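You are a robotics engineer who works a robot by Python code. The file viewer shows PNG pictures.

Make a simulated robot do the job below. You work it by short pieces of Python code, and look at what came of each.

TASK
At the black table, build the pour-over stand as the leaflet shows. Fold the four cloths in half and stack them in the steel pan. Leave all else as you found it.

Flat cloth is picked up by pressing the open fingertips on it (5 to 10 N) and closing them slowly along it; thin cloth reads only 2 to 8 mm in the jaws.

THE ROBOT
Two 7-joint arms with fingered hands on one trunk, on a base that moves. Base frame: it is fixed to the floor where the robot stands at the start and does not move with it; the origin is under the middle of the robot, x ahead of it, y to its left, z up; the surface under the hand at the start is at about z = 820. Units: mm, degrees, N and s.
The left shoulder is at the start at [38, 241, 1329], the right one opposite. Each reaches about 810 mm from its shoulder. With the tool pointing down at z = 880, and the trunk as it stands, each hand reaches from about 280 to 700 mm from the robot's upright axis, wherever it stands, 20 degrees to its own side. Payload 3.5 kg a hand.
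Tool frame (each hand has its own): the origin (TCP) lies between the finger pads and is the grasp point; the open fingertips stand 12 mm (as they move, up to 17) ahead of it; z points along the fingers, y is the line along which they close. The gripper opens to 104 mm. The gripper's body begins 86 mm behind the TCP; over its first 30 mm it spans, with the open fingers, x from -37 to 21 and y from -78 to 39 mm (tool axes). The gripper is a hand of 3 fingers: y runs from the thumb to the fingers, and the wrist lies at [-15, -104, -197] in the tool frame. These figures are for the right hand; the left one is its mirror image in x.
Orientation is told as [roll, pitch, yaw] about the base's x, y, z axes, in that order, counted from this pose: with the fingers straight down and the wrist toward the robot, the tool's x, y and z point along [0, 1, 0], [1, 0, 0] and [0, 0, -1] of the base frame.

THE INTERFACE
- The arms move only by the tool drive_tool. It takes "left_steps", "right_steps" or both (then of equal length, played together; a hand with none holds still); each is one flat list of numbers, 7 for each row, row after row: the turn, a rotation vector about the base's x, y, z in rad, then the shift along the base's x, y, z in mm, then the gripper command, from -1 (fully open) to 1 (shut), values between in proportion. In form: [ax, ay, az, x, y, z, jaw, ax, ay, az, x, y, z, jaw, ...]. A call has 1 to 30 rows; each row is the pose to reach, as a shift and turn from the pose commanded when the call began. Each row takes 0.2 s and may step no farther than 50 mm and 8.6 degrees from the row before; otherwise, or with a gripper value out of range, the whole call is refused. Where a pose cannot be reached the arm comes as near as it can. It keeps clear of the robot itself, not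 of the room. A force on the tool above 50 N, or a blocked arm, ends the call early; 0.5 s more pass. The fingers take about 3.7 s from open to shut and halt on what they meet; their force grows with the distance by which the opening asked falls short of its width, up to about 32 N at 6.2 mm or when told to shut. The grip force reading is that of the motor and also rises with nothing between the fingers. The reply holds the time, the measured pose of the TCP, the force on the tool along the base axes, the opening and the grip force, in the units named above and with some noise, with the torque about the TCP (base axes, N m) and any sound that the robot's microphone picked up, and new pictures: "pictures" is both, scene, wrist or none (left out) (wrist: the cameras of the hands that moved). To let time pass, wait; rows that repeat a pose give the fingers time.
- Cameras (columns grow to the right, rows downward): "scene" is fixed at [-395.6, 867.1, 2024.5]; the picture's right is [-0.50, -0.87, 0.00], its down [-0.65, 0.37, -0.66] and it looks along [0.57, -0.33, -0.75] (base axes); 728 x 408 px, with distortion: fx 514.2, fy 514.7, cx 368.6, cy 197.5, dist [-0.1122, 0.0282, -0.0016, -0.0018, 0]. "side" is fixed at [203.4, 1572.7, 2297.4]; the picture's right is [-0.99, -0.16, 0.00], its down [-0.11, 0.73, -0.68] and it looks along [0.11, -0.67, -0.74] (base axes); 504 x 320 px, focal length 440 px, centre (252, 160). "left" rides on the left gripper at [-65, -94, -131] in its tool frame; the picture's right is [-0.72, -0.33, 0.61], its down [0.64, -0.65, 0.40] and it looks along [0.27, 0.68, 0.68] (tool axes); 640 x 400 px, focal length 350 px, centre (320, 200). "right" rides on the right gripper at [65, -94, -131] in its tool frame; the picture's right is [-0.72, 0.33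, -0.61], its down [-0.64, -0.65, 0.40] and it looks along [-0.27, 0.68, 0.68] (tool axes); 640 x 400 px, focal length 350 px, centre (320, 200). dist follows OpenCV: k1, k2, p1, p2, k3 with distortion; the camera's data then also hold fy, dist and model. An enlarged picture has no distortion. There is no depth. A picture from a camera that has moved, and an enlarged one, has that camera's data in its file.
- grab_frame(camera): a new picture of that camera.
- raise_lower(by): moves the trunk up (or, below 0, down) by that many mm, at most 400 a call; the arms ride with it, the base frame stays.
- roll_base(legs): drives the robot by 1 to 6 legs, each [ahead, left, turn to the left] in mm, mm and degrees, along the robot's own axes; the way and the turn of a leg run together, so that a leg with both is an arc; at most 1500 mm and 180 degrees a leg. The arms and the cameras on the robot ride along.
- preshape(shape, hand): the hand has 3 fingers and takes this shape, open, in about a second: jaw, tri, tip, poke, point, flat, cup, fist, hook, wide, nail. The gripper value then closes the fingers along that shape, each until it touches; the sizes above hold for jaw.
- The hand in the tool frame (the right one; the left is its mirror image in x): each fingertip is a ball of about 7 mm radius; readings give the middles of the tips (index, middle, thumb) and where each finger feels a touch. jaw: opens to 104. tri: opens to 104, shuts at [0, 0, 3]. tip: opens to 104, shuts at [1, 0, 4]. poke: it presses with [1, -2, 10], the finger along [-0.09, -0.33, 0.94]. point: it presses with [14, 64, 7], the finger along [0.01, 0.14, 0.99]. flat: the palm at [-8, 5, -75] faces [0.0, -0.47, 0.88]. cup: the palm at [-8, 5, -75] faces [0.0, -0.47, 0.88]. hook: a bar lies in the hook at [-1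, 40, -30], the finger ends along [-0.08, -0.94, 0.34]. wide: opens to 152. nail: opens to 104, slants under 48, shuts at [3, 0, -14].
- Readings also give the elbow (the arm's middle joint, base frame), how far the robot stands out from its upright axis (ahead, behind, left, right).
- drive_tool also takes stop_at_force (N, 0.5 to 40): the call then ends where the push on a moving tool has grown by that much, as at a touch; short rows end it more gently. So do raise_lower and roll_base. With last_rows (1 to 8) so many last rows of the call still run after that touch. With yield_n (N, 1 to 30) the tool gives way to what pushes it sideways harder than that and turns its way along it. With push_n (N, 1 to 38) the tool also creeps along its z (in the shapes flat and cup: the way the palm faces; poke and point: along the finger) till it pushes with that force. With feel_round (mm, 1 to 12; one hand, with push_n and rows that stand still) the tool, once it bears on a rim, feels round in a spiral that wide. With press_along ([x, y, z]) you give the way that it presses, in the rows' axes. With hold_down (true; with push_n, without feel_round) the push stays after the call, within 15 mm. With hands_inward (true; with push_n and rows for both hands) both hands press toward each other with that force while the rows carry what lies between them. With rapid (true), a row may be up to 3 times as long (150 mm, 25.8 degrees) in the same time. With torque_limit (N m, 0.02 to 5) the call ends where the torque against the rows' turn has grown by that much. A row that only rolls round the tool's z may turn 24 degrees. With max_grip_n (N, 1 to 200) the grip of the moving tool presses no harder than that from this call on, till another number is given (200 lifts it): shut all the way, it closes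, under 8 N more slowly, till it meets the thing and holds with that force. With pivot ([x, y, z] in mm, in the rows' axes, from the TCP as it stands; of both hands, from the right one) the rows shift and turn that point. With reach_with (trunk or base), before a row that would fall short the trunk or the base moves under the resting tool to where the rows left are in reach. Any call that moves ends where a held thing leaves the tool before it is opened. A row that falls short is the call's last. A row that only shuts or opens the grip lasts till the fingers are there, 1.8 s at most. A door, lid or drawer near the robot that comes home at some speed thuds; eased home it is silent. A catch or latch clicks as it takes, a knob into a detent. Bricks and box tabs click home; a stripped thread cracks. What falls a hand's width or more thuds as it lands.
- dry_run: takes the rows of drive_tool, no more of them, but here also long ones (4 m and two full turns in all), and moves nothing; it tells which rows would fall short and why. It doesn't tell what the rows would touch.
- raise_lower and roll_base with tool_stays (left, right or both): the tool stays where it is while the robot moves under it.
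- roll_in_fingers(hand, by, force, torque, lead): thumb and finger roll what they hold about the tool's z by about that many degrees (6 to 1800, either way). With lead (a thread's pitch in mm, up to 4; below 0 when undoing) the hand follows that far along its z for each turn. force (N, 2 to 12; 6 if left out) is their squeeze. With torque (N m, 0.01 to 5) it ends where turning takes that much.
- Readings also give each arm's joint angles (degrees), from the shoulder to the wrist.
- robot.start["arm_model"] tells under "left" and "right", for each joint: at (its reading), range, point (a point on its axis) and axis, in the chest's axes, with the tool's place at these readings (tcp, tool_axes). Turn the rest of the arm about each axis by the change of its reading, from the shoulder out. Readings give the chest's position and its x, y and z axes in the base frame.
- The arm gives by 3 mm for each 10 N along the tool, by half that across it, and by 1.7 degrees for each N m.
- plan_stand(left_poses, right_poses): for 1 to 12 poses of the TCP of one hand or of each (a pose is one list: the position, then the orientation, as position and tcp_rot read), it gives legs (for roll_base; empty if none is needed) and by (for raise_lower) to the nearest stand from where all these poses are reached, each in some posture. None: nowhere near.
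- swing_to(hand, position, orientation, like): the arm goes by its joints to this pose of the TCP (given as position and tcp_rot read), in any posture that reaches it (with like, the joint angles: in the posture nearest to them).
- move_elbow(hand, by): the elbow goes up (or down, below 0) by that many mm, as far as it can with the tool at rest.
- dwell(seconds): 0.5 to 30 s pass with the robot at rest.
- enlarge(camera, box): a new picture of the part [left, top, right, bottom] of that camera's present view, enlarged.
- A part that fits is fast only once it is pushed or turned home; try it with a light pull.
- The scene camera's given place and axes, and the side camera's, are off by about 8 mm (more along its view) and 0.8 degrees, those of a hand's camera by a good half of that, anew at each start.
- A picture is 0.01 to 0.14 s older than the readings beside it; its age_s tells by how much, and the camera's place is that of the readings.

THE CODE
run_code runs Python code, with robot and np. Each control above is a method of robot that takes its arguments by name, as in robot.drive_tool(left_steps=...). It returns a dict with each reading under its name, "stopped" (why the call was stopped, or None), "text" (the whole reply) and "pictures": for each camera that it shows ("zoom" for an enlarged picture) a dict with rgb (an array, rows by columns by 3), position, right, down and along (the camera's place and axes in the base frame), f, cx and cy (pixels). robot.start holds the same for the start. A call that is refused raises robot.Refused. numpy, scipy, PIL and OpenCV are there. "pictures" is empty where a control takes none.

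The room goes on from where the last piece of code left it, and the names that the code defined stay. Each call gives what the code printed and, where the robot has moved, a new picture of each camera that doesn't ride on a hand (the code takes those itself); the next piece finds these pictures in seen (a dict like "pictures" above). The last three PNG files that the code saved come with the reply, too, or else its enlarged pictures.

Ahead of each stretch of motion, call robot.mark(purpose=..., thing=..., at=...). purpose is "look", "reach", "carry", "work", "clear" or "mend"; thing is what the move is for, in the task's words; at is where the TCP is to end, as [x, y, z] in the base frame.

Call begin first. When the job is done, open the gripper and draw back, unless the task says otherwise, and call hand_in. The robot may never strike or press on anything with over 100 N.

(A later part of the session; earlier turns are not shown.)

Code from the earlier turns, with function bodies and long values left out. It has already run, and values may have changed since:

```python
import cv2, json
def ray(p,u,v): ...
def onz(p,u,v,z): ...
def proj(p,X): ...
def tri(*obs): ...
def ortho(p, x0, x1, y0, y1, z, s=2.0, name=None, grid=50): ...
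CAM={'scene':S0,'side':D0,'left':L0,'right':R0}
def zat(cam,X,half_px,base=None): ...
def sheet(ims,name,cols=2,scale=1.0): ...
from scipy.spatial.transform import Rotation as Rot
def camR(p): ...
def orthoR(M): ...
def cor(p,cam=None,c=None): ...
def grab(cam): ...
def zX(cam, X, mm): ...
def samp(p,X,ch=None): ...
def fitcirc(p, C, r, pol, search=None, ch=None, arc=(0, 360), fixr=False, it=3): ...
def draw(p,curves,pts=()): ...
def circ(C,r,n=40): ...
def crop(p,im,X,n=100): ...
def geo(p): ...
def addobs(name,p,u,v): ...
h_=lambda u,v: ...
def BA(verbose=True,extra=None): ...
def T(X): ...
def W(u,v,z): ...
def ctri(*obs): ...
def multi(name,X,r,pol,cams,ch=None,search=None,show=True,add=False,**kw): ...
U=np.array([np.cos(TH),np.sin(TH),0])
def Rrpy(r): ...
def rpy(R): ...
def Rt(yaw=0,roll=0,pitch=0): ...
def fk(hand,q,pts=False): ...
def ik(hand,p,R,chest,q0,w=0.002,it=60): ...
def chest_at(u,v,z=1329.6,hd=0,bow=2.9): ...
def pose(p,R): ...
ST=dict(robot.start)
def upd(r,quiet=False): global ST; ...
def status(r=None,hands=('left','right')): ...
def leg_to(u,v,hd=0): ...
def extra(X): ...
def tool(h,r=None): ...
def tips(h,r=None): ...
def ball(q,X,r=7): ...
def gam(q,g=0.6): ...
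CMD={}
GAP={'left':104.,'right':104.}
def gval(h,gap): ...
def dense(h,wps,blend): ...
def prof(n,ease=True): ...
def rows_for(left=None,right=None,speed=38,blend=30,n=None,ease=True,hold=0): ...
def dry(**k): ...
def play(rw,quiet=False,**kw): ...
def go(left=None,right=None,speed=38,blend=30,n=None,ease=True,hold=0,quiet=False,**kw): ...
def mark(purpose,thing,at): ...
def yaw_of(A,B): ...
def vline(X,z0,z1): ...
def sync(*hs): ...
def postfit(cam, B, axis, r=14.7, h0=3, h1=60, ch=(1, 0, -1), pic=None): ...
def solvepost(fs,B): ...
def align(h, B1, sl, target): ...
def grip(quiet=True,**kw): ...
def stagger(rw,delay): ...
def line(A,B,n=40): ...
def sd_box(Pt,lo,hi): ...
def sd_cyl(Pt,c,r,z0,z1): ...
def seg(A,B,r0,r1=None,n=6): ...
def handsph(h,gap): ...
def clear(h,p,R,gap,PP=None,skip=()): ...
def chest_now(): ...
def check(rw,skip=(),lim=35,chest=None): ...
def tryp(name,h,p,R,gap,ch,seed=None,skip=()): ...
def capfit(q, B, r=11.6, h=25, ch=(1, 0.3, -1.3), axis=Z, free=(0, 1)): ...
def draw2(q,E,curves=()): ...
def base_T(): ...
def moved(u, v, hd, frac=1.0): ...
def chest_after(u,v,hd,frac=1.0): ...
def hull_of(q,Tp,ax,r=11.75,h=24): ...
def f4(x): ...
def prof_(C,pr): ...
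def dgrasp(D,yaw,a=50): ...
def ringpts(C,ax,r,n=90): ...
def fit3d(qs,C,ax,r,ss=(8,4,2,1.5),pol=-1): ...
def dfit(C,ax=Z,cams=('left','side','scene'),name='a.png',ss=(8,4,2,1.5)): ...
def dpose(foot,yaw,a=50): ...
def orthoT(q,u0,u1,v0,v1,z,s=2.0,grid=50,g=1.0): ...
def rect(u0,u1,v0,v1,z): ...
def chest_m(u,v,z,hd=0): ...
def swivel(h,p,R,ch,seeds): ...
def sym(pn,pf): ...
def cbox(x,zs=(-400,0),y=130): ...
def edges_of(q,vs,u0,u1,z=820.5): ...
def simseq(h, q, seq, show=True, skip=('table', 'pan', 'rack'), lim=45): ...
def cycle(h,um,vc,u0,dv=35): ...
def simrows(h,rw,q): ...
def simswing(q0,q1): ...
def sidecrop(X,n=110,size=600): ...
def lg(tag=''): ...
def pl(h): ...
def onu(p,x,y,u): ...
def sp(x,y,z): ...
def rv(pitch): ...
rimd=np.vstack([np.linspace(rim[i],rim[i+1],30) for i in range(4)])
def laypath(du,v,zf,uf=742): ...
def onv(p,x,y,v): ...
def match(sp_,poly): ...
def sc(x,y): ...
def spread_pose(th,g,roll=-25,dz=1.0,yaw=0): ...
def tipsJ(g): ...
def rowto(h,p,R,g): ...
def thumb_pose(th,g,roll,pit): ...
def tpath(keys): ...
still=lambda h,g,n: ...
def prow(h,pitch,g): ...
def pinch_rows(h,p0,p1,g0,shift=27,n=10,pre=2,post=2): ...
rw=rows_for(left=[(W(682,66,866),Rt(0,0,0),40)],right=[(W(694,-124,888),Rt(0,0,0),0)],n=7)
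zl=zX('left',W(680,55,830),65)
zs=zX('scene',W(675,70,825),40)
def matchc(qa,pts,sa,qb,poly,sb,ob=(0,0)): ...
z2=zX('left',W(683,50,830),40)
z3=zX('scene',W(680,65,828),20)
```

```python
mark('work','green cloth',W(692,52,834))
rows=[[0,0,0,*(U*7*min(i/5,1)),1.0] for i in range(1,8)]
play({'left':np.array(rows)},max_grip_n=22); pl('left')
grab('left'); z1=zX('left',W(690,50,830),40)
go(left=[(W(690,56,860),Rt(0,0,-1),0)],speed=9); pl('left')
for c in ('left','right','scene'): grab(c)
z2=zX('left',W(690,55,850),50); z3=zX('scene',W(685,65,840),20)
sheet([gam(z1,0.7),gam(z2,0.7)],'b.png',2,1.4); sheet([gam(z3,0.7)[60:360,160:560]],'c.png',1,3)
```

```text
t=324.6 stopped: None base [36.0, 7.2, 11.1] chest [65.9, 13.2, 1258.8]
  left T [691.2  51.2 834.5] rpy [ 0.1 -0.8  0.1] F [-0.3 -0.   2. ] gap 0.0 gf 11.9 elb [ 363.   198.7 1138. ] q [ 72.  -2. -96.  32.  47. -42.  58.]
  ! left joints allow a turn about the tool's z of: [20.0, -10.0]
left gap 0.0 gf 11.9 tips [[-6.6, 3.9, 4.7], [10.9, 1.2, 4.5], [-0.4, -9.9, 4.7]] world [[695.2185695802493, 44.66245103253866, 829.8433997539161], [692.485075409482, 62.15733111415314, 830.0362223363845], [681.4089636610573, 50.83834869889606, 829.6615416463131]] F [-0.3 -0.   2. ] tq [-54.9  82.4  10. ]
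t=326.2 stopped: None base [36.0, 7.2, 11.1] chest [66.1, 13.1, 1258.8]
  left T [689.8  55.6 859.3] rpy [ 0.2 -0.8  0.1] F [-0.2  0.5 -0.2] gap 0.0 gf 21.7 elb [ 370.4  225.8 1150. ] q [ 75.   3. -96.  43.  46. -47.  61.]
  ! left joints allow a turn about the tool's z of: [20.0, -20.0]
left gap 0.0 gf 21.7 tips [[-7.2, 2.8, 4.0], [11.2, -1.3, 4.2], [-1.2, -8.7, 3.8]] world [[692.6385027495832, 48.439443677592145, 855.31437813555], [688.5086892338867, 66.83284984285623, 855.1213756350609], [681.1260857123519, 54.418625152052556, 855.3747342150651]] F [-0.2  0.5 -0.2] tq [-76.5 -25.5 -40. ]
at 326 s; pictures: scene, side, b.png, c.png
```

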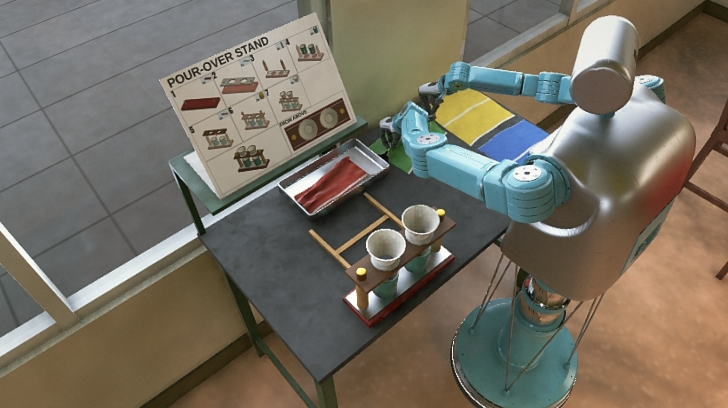

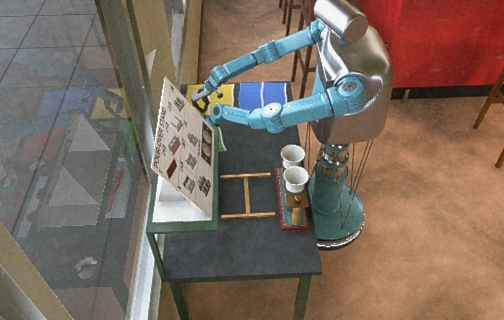

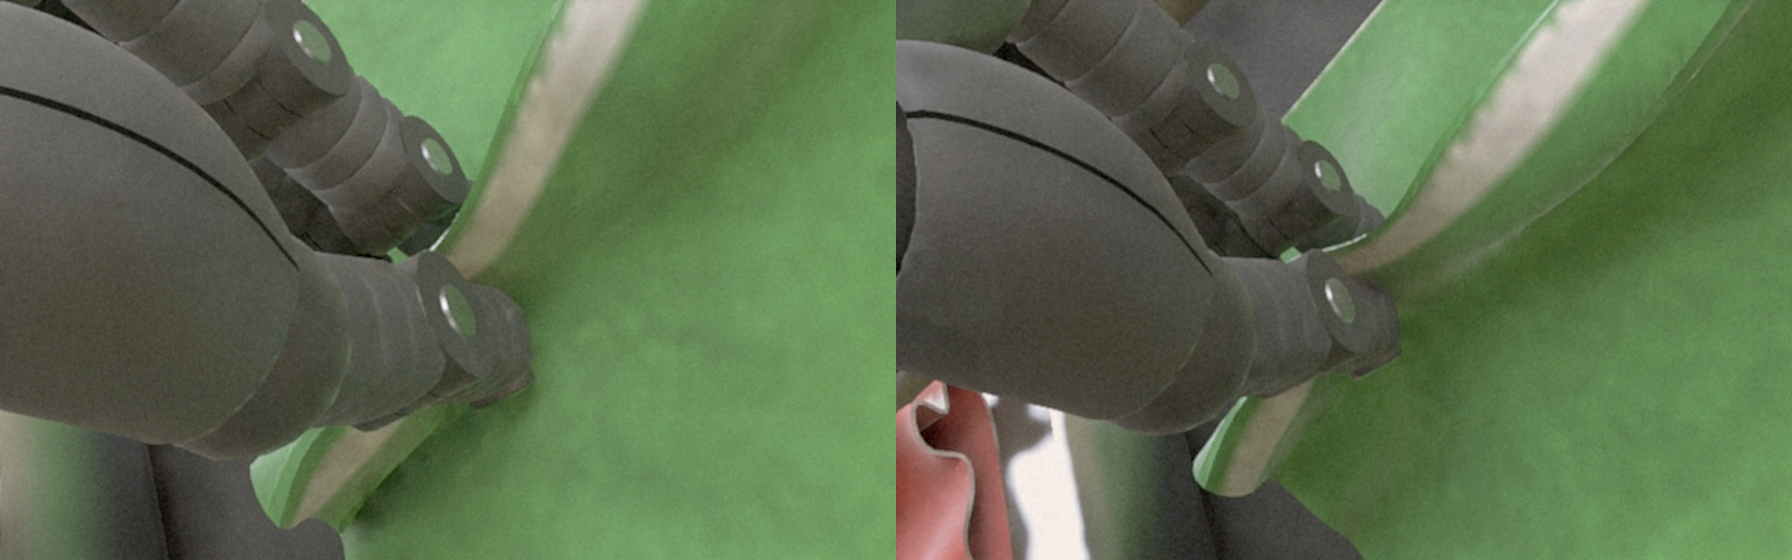

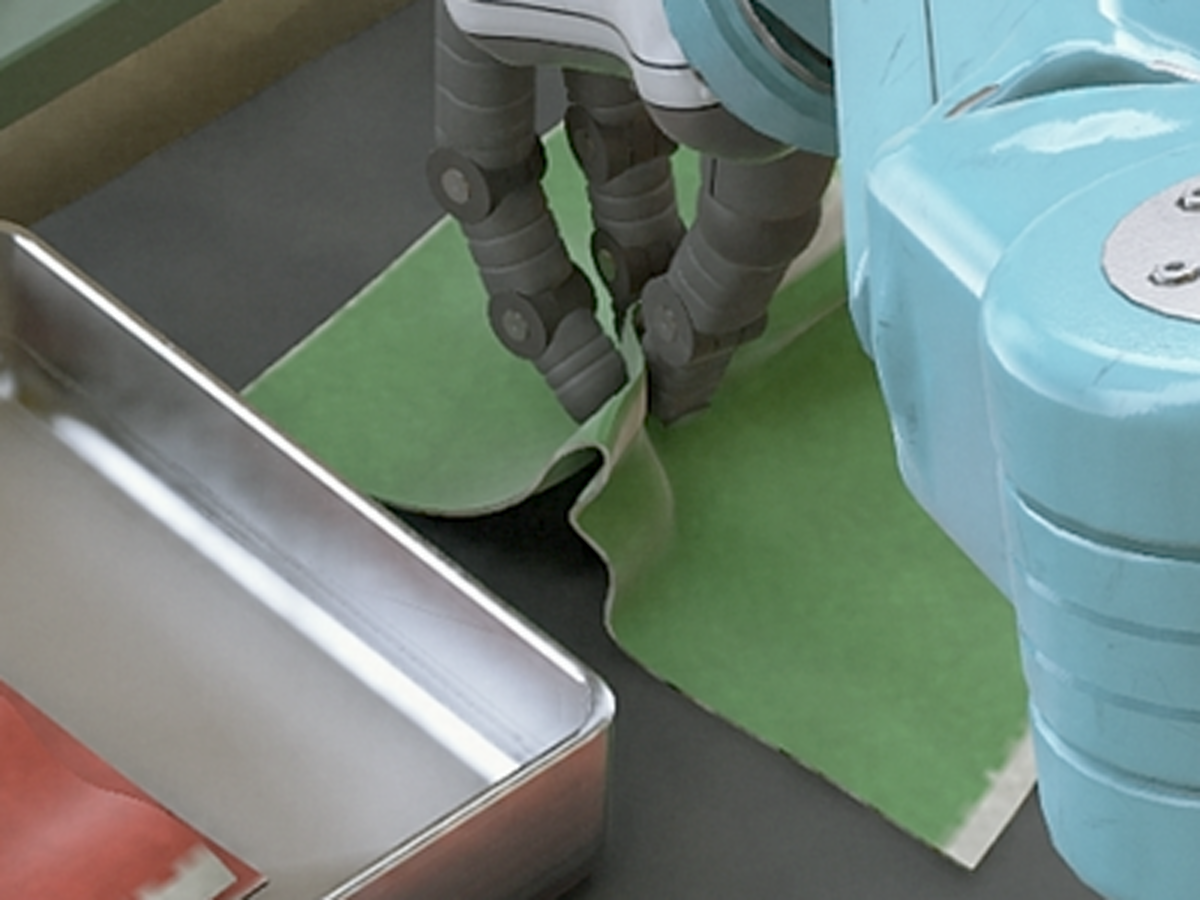

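```python
mark('carry','green cloth',W(535,68,975))
kw=dict(left=[(W(682,60,925),Rt(0,0,-4),0),(W(640,66,975),Rt(0,0,-10),0),(W(535,68,975),Rt(0,0,-15),0)],right=[(W(691,-124,930),Rt(0,0,-4),0),(W(649,-119,977),Rt(0,0,-10),0),(W(544,-117,977),Rt(0,0,-15),0)])
# same waypoint timing for both hands
def both_rows(Lw,Rw,speed=20,blend=30):
    out={}; P={}
    for h,w in (('left',Lw),('right',Rw)):
        p0,R0=CMD[h]; P[h]=np.array([[0,0,0,0,0,0,gval(h,GAP[h])]]+[[*Rot.from_matrix(R@R0.T).as_rotvec(),*(p-p0),gval(h,g)] for p,R,g in w])
    A=np.hstack([P['left'],P['right']]); seg_=np.maximum(np.linalg.norm(np.diff(P['left'][:,3:6],axis=0),axis=1),np.linalg.norm(np.diff(P['right'][:,3:6],axis=0),axis=1))
    s=np.r_[0,np.cumsum(seg_)]; ss=np.arange(-blend,s[-1]+blend+0.5,1.0)
    D=np.stack([np.interp(ss,s,A[:,j]) for j in range(14)],1)
    from scipy.ndimage import uniform_filter1d
    D=uniform_filter1d(D,int(blend)|1,axis=0,mode='nearest'); k=(ss>=-blend/2)&(ss<=s[-1]+blend/2+1); D=D[k]
    d=np.maximum(np.linalg.norm(np.diff(D[:,3:6],axis=0),axis=1),np.linalg.norm(np.diff(D[:,10:13],axis=0),axis=1))+1e-6; s2=np.r_[0,np.cumsum(d)]
    n=1
    while prof(n,True)[1]*speed<s2[-1]-1e-3: n+=1
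    t=prof(n,True)[0]; O=np.stack([np.interp(t*s2[-1],s2,D[:,j]) for j in range(14)],1); O[-1]=A[-1]
    return {'left':O[:,:7],'right':O[:,7:]}
def spacing(rw): return [round(float(np.linalg.norm(CMD['left'][0]+a_[3:6]-CMD['right'][0]-b_[3:6]))) for a_,b_ in zip(rw['left'],rw['right'])]
rw=both_rows(kw['left'],kw['right'],20); print(spacing(rw)); check(rw,lim=40); play(rw)
for c in ('scene','side','left','right'): grab(c)
a=zX('side',W(540,-20,920),90)
sheet([gam(CAM['left'],0.7),gam(CAM['right'],0.7),a],'b.png',2,1.3)
```

```text
[181, 182, 183, 184, 185, 185, 185, 185, 185, 185, 185, 185, 185, 185]
check left 14 rows, ik err 0 {'table': (38, 0)} elbow [ 358.4  357.4 1189.2] q [  82.   28. -100.  116.   20.  -85.   97.]
check right 14 rows, ik err 0 {} elbow [ 286.4 -384.  1079.2] q [ 51.  33. -63. 119.   8. -86.  67.]
t=329.4 stopped: None base [36.0, 7.2, 11.1] chest [66.1, 13.2, 1259.1]
  left T [534.5  67.7 974.6] rpy [ -0.1 -14.8   0.1] F [-0.  -0.6  1.3] gap 0.0 gf 22.0 elb [ 359.8  356.4 1193. ] q [  83.   28. -101.  116.   21.  -85.   98.]
  right T [ 544.4 -116.7  977.3] rpy [  0.  -14.8   0.1] F [-0.4 -0.6 -0.2] gap 0.0 gf 21.5 elb [ 287.2 -384.7 1081. ] q [ 51.  33. -63. 119.   9. -86.  67.]
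  ! left joints allow a turn about the tool's z of: [70.0, -90.0] | right joints allow a turn about the tool's z of: [40.0, -240.0]
at 330 s; pictures: scene, side, b.png
```

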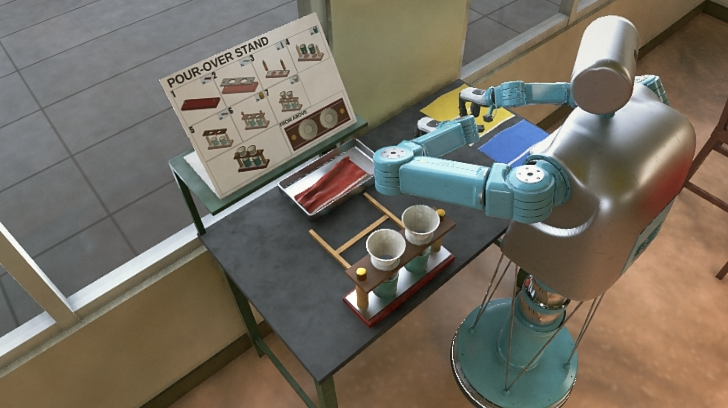

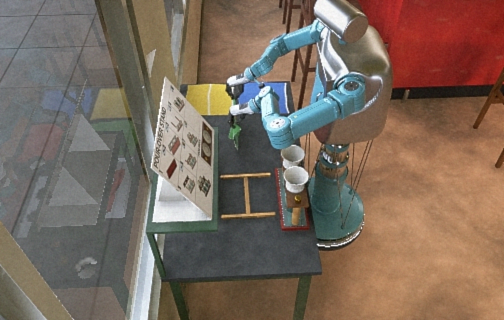

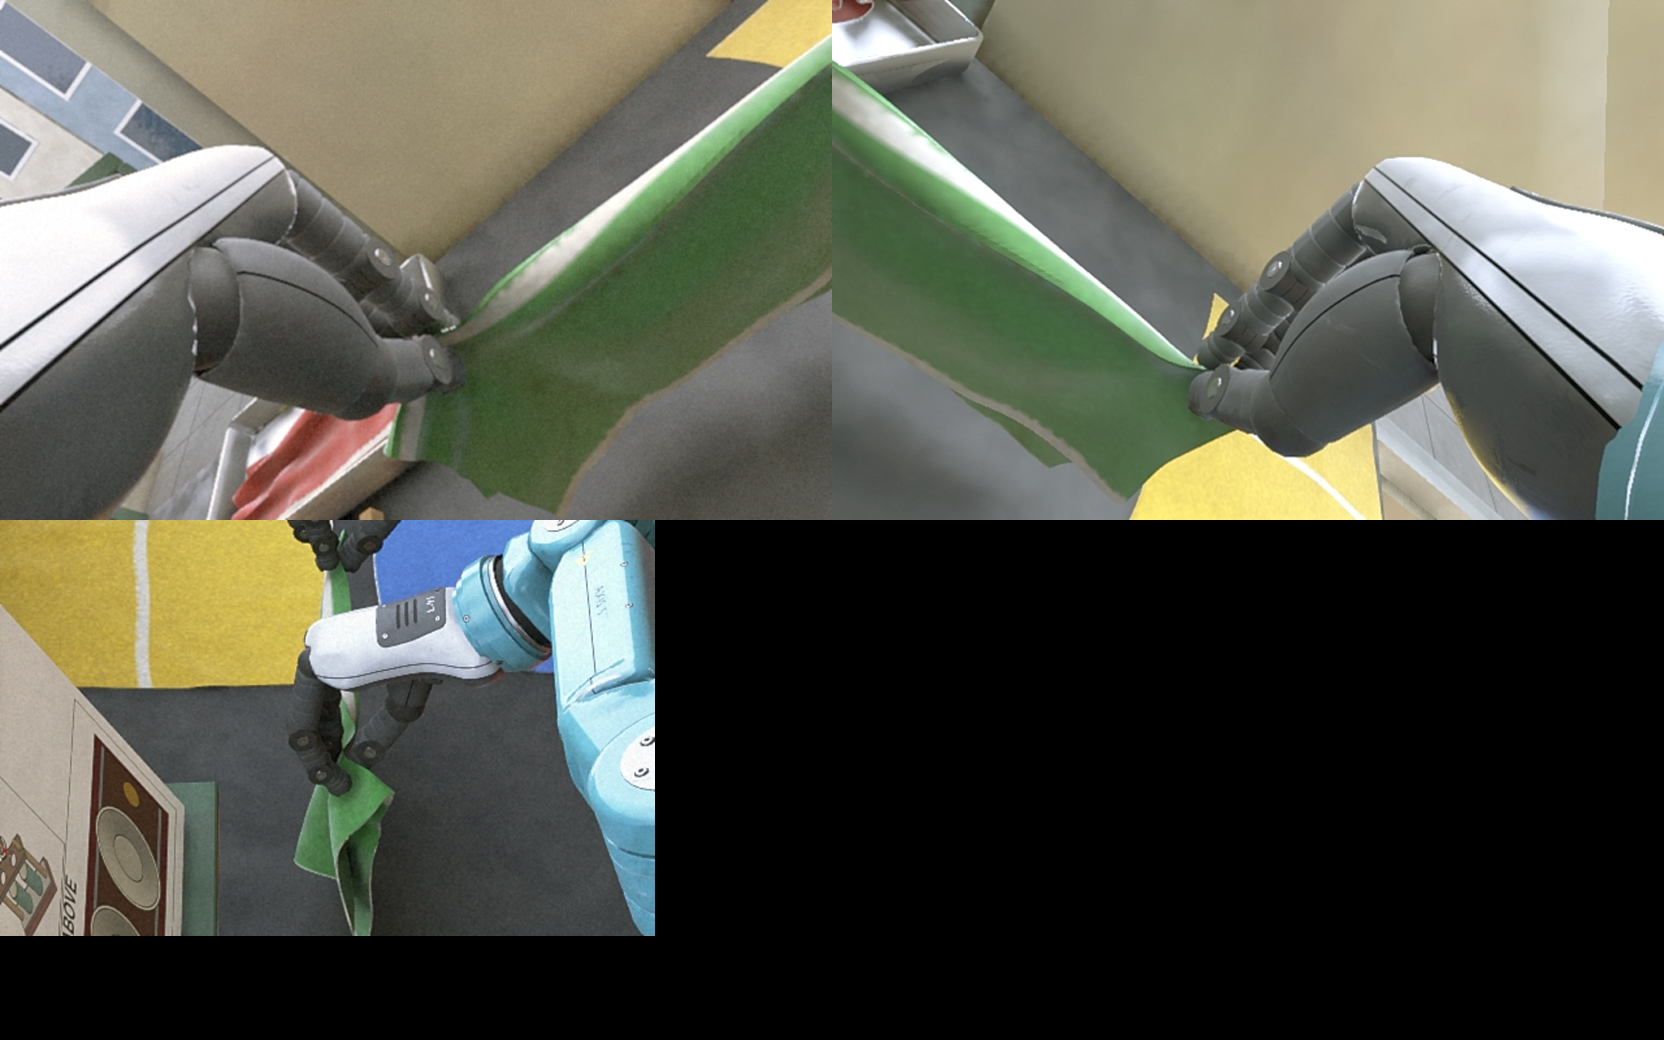

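```python
r=robot.roll_base(legs=[leg_to(48,316,0)]); upd(r); sync(); print(base_T())
for c in ('scene','side','left','right'): grab(c)
a=zX('side',W(548,370,910),100); b=zX('scene',W(560,280,900),140)
sheet([a,b,gam(CAM['left'],0.7),gam(CAM['right'],0.7)],'b.png',2,1.3)
```

```text
t=332.8 stopped: None base [-20.1, 329.3, 11.5] chest [12.7, 332.0, 1259.1]
  left T [544.8 390.6 974.8] rpy [ -0.1 -14.8   0.1] F [-0.3 -0.4  1.3] gap 0.0 gf 22.4 elb [ 370.1  678.6 1193. ] q [  83.   28. -101.  116.   21.  -85.   98.]
  right T [554.5 206.4 977.9] rpy [  0.  -14.7   0.2] F [-0.9 -0.2  0.2] gap 0.0 gf 21.7 elb [ 297.7  -61.5 1082. ] q [ 51.  33. -63. 119.   9. -86.  67.]
(np.float64(44.81471066227416), np.float64(326.85492455867427), 0.1999999999999993)
at 333 s; pictures: scene, side, b.png
```

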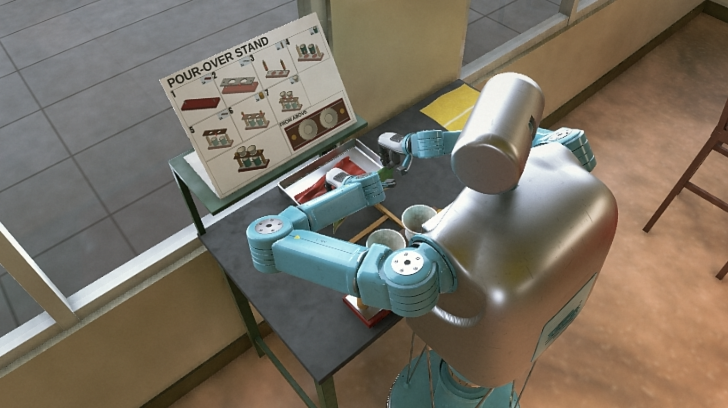

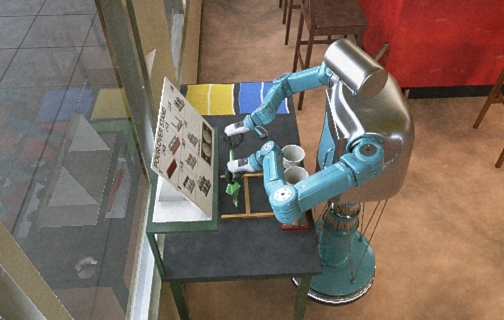

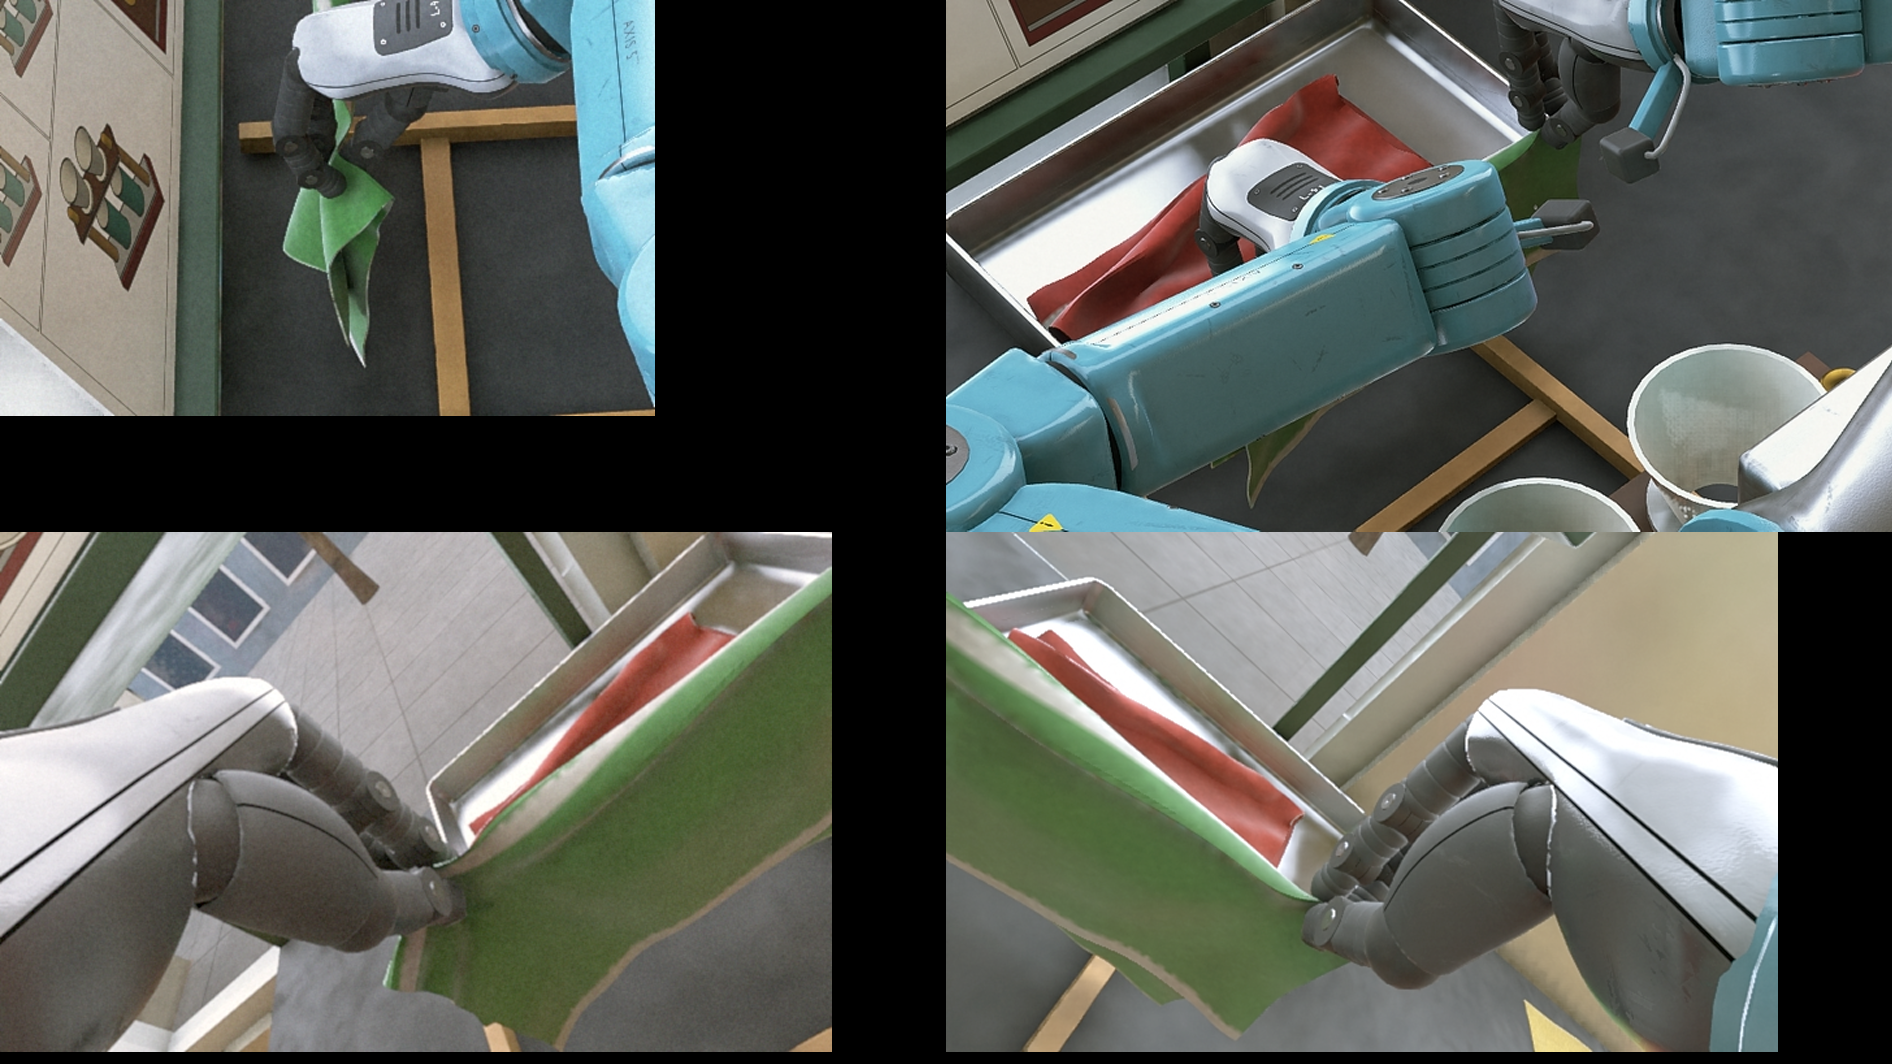

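```python
def rimcheck():
    ims=[]
    for c in ('left','right'):
        q=cor(CAM[c],c); im=q['rgb'].copy()
        for p in proj(q,rimd):
            if 0<=p[0]<640 and 0<=p[1]<400: cv2.circle(im,(int(round(p[0])),int(round(p[1]))),1,(255,0,255),-1)
        ims.append(im)
    return ims
sheet(rimcheck(),'a.png',2,1.3)
def pinchoff(h):
    t=np.array(ST[h+'_fingertips']); return (t[2]+(t[0]+t[1])/2)/2
def laypts(h,v,pts):
    o=pinchoff(h); return [(W(u,v,z)-Rt(0,0,p)@np.array([0,o[1],o[2]]),Rt(0,0,p),0) for u,z,p in pts]
pts=[(615,945,-22),(695,892,-25),(738,872,-25),(759,846,-25)]
Lw=laypts('left',384,pts); Rw=laypts('right',196.5,pts); print(pinchoff('left'),pinchoff('right'),T(Lw[-1][0]),T(Rw[-1][0]))
rw=both_rows(Lw,Rw,16); print(spacing(rw)); check(rw,lim=45); print(robot.dry_run(**{h+'_steps':v.ravel().tolist() for h,v in rw.items()})['text'][:300])
```

```text
[ 0.4 -4.   3.9] [ -1.5 -13.3   0.9] [760.9 384.  851.3] [770.7 196.5 852.5]
[185, 185, 186, 187, 187, 188, 188, 188, 188, 188, 188, 188, 188, 188, 188, 188, 188, 188]
check left 18 rows, ik err 0 {'shelf': (18, 3), 'table': (17, 17), 'pan': (14, 17), 'dripL': (38, 17)} elbow [ 360.5  505.6 1118.7] q [  69.   -6. -104.   23.    6.  -28.   99.]
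check right 18 rows, ik err 0 {'shelf': (30, 2), 'wall': (35, 17), 'shelfpost': (25, 17), 'table': (19, 17), 'pan': (4, 17)} elbow [ 351.7   85.8 1092.6] q [ 60.   4. -65.  33. -11. -26.  75.]
every row is in reach
left fingertips at the last pose, as now bent (base frame): [[677.0, 520.0, 849.0], [669.0, 537.0, 847.0], [665.0, 524.0, 844.0]]
right fingertips at the last pose, as now bent (base frame): [[710.0, 348.0, 849.0], [713.0, 333.0, 849.0], [701.0, 340.0, 842.0]]
at 333 s; pictures: scene, side, a.png
```

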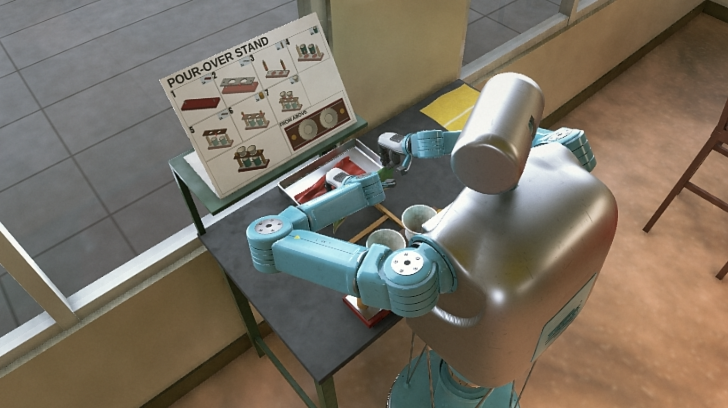

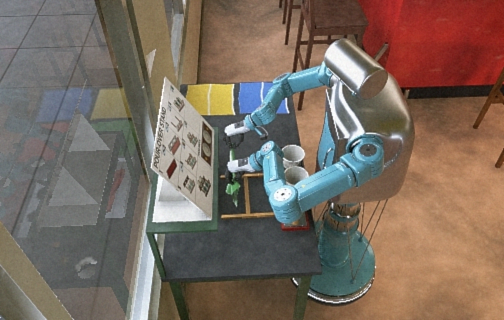

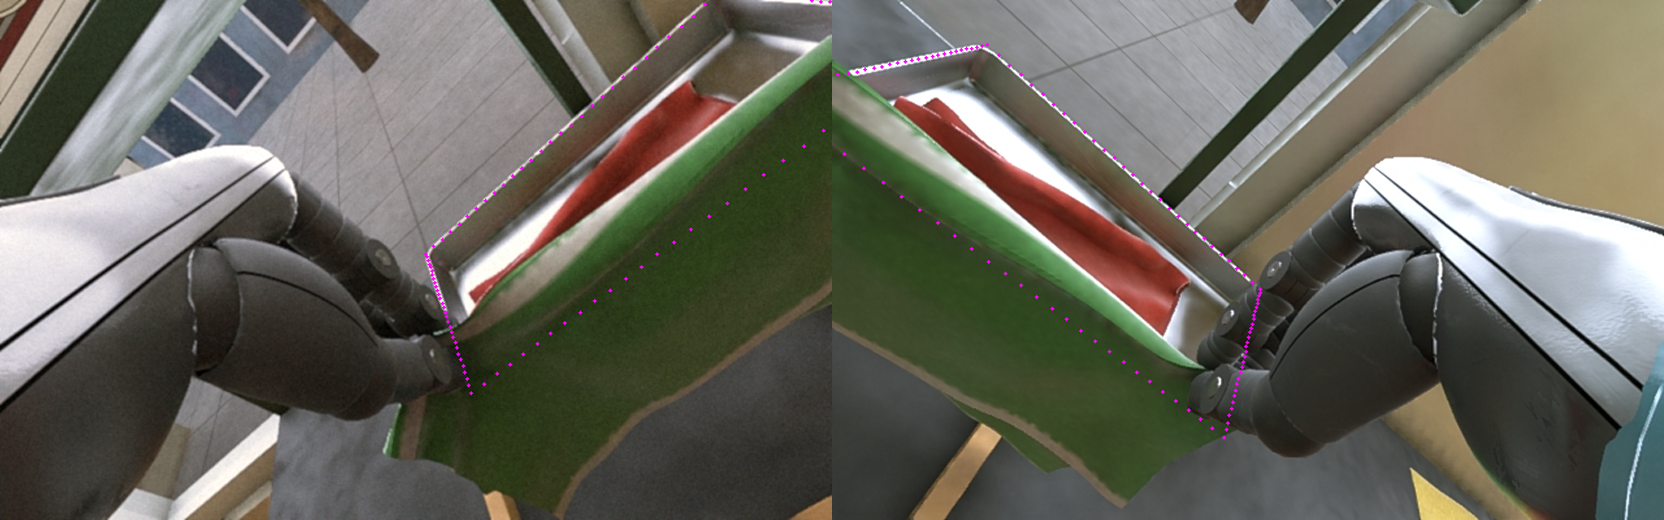

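```python
pts=[(600,946,-28),(695,890,-27),(738,870,-26),(757,846,-25)]
Lw=laypts('left',384,pts); Rw=laypts('right',196.5,pts)
mark('carry','green cloth',Lw[-1][0])
rw=both_rows(Lw,Rw,16); check(rw,lim=45); play(rw)
for c in ('scene','side','left','right'): grab(c)
b=zX('scene',W(700,280,830),110)
sheet([gam(CAM['left'],0.8),gam(CAM['right'],0.8),b],'a.png',2,1.3)
```

```text
check left 18 rows, ik err 0 {'shelf': (28, 3), 'table': (17, 17), 'pan': (14, 17), 'dripL': (34, 3)} elbow [ 362.6  511.8 1120.1] q [  69.   -5. -106.   26.    7.  -30.  100.]
check right 18 rows, ik err 0 {'shelf': (35, 1), 'wall': (37, 17), 'shelfpost': (26, 17), 'table': (19, 17), 'pan': (6, 17)} elbow [ 351.3   81.2 1092. ] q [ 60.   5. -67.  34. -10. -27.  76.]
t=337.2 stopped: None base [-20.2, 329.7, 11.5] chest [13.0, 332.1, 1258.2]
  left T [759.5 383.9 851.4] rpy [  0.  -25.3   0.1] F [-0.7 -2.   2.4] gap 0.0 gf 22.5 elb [ 362.5  512.9 1118. ] q [  69.   -4. -104.   26.    5.  -30.  100.]
  right T [768.7 197.2 852.5] rpy [  0.1 -25.1   0.1] F [-0.5 -0.2  0.8] gap 0.0 gf 21.9 elb [ 350.6   80.9 1089. ] q [ 59.   5. -65.  35. -11. -27.  74.]
  ! left joints allow a turn about the tool's z of: [30.0, -10.0] | right joints allow a turn about the tool's z of: [20.0, -20.0]
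at 337 s; pictures: scene, side, a.png
```

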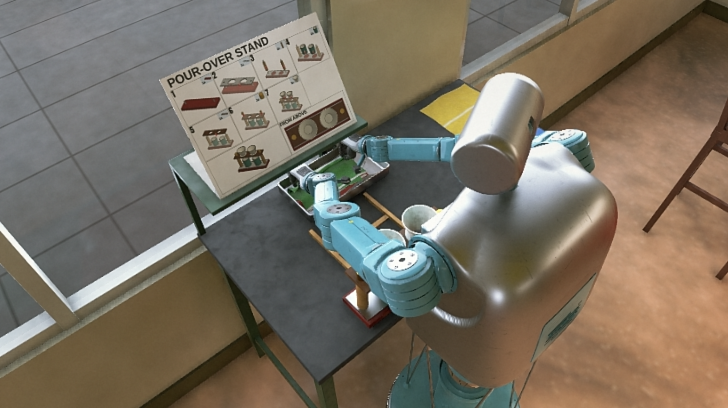

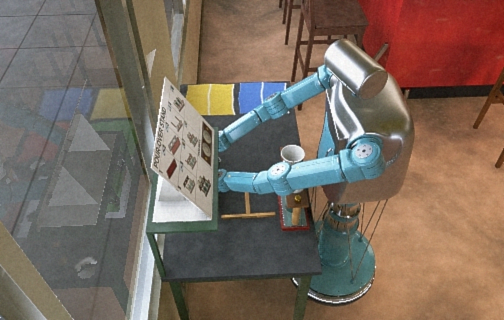

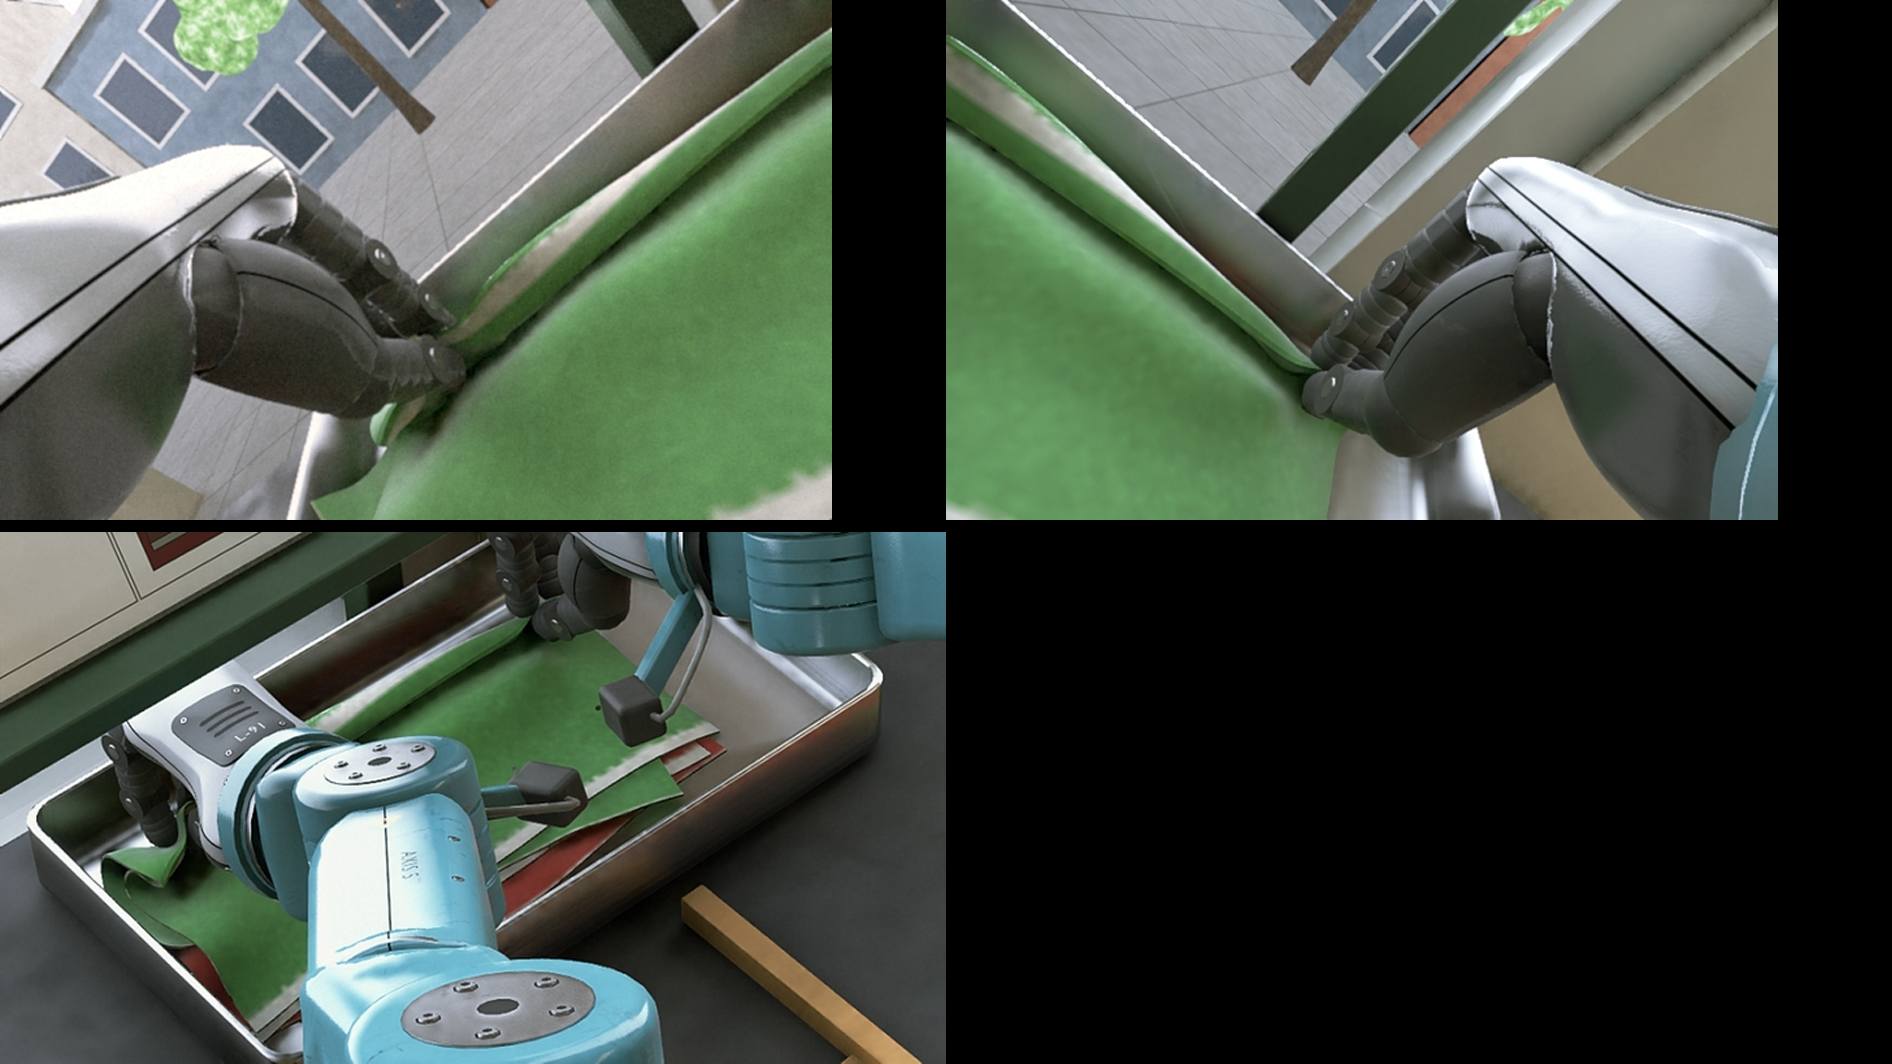

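```python
o1=orthoT(b,600,810,105,455,834,2.4,25); o2=orthoT(cor(CAM['left'],'left'),600,810,105,455,838,2.4,50); o3=orthoT(cor(CAM['right'],'right'),600,810,105,455,838,2.4,50)
c=zX('scene',W(705,405,835),25)
sheet([o1,o2,o3,c],'a.png',2,1.1); sheet([gam(c,0.8)[40:400,180:560]],'b.png',1,3)
```

```text
at 337 s; pictures: a.png, b.png
```

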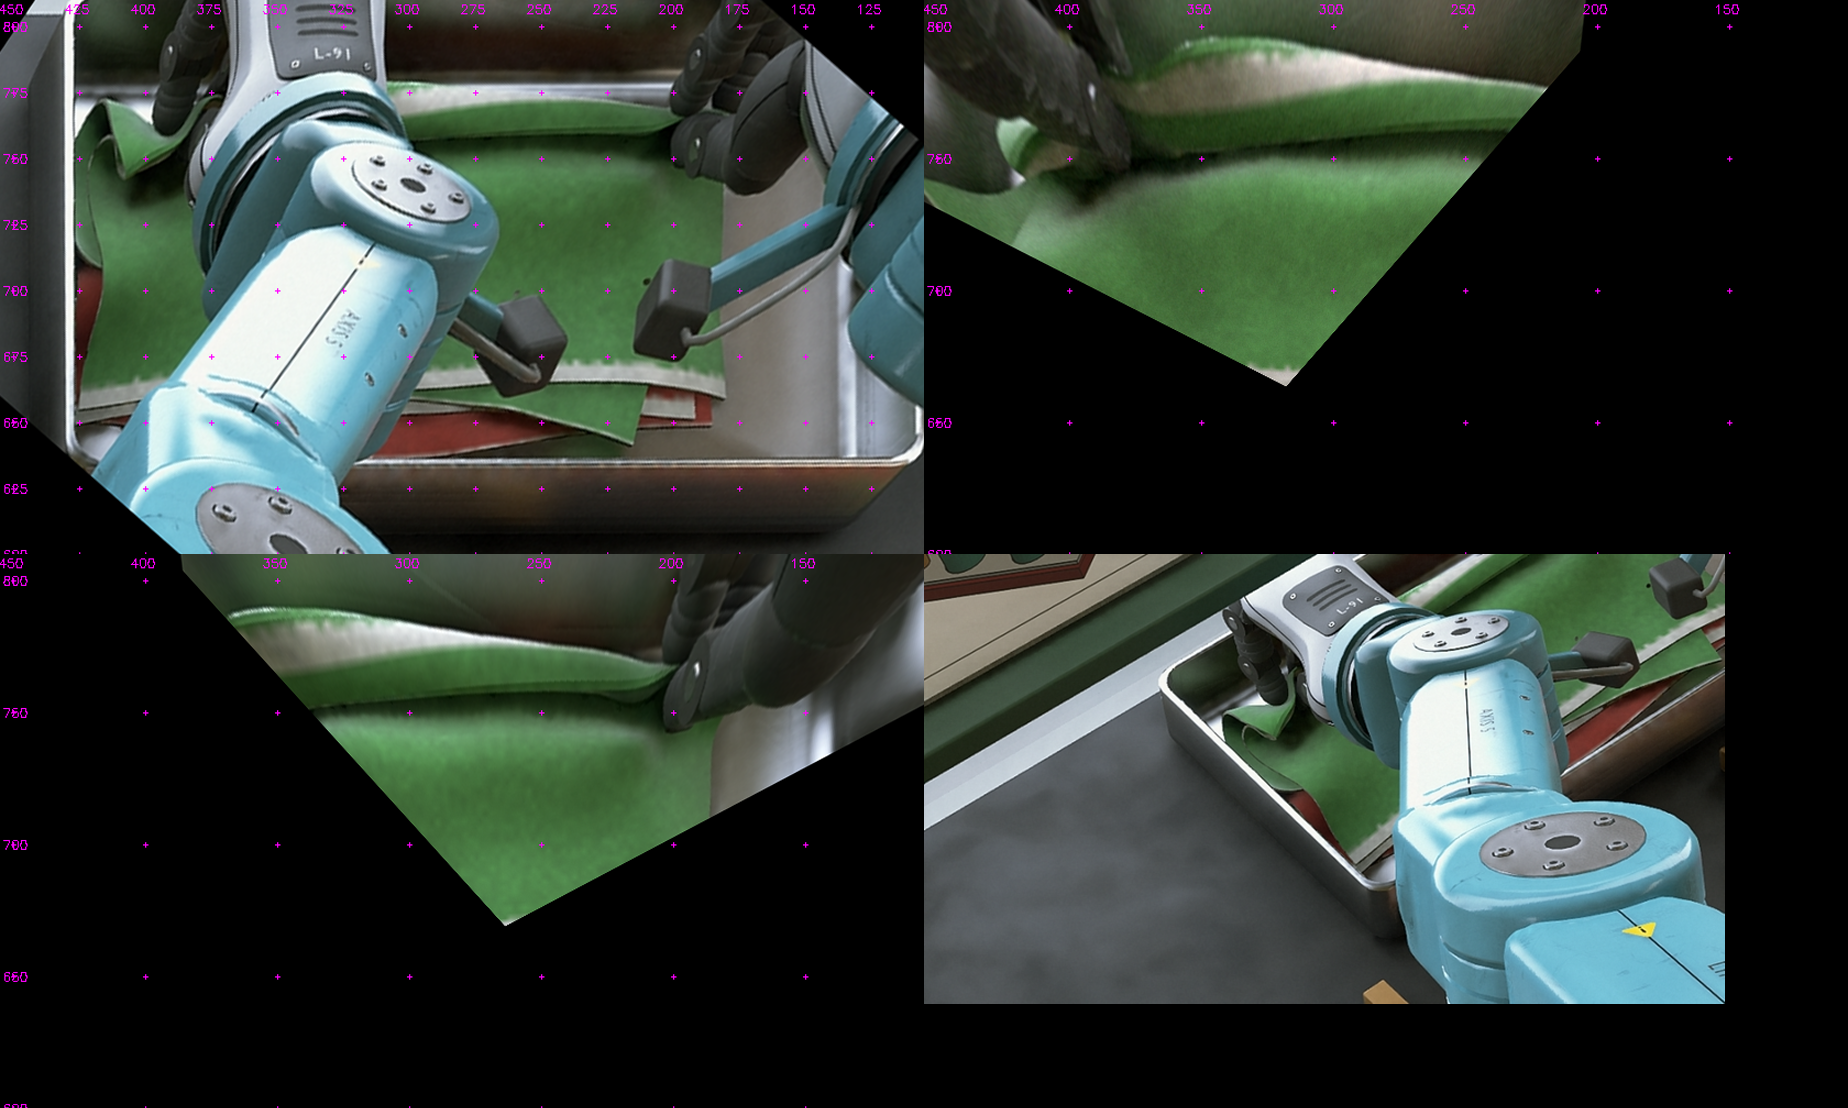

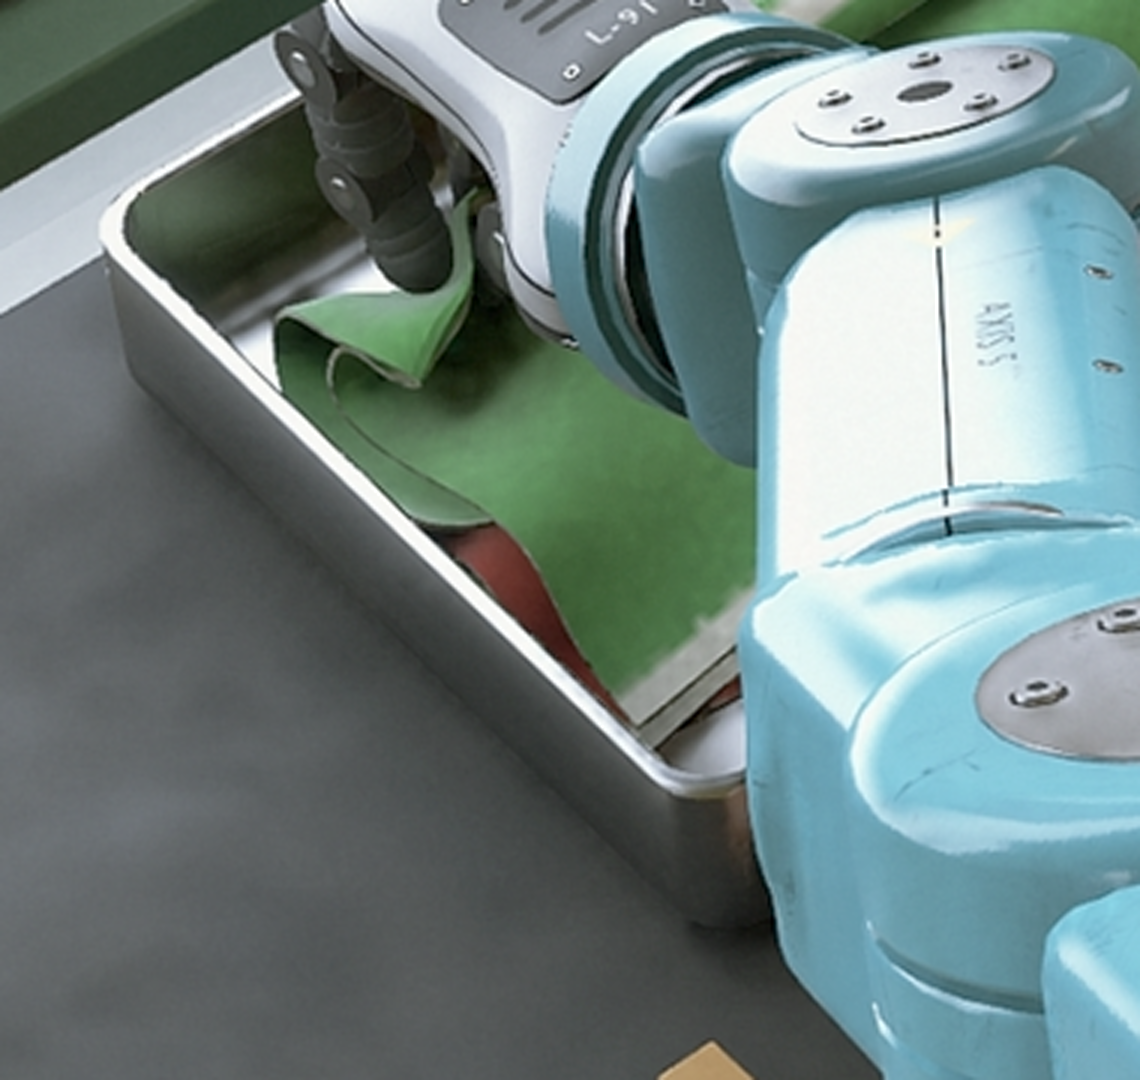

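```python
pts=[(722,893,-30),(660,928,-32),(600,948,-28),(545,972,-15)]
Lw=laypts('left',386,pts); Rw=laypts('right',199.5,pts)
mark('mend','green cloth',Lw[-1][0])
rw=both_rows(Lw,Rw,18); print(spacing(rw)); check(rw,lim=45)
```

```text
[188, 187, 187, 187, 187, 187, 187, 187, 187, 187, 187, 187, 187, 187, 187, 187]
check left 16 rows, ik err 0 {'shelf': (26, 12), 'table': (24, 0), 'pan': (20, 0), 'dripL': (34, 11)} elbow [ 370.4  676.  1186.9] q [ 82.  27. -99. 115.  20. -85.  96.]
check right 16 rows, ik err 0 {'shelf': (36, 12), 'wall': (42, 0), 'shelfpost': (28, 0), 'table': (25, 0), 'pan': (11, 0)} elbow [ 291.5  -62.7 1074.3] q [ 49.  33. -60. 119.   8. -86.  65.]
at 337 s; pictures: none, as the robot has not moved
```

```python
play(rw)
grab('scene'); b=zX('scene',W(700,280,830),110)
r=robot.roll_base(legs=[leg_to(-25,8,0)]); upd(r); sync(); print(base_T())
for c in ('scene','side','left','right'): grab(c)
a=zX('side',W(475,20,910),100); b2=zX('scene',W(700,280,830),110)
sheet([a,orthoT(b2,600,810,105,455,828,1.9,50),gam(CAM['left'],0.7),gam(CAM['right'],0.7)],'b.png',2,1.3)
```

```text
t=340.8 stopped: None base [-20.2, 329.7, 11.5] chest [12.9, 332.1, 1258.2]
  left T [547.4 386.7 977. ] rpy [  0.  -15.2   0. ] F [-0.1 -0.9  1.2] gap 0.0 gf 21.8 elb [ 366.   678.4 1176. ] q [ 79.  28. -96. 116.  19. -86.  94.]
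  right T [557.5 200.1 976.7] rpy [ -0.1 -15.1  -0.1] F [-0.6 -0.6  0.3] gap 0.0 gf 21.3 elb [ 294.2  -63.9 1078. ] q [ 50.  34. -62. 119.   9. -86.  66.]
  ! left joints allow a turn about the tool's z of: [70.0, -90.0] | right joints allow a turn about the tool's z of: [40.0, -240.0]
t=343.4 stopped: None base [-28.8, 0.1, 11.0] chest [4.0, 4.0, 1258.2]
  left T [475.6  63.  977. ] rpy [  0.  -15.2  -0.5] F [-0.1 -0.9  1.3] gap 0.0 gf 22.2 elb [ 296.5  355.8 1176. ] q [ 79.  28. -96. 116.  19. -86.  94.]
  right T [ 483.8 -123.4  976.1] rpy [ -0.1 -15.   -0.5] F [-0.6  0.6  0. ] gap 0.0 gf 22.4 elb [ 217.8 -385.1 1078. ] q [ 50.  34. -62. 119.   9. -86.  66.]
(np.float64(-28.222107551718203), np.float64(5.741310420039172), -0.3000000000000007)
at 344 s; pictures: scene, side, b.png
```

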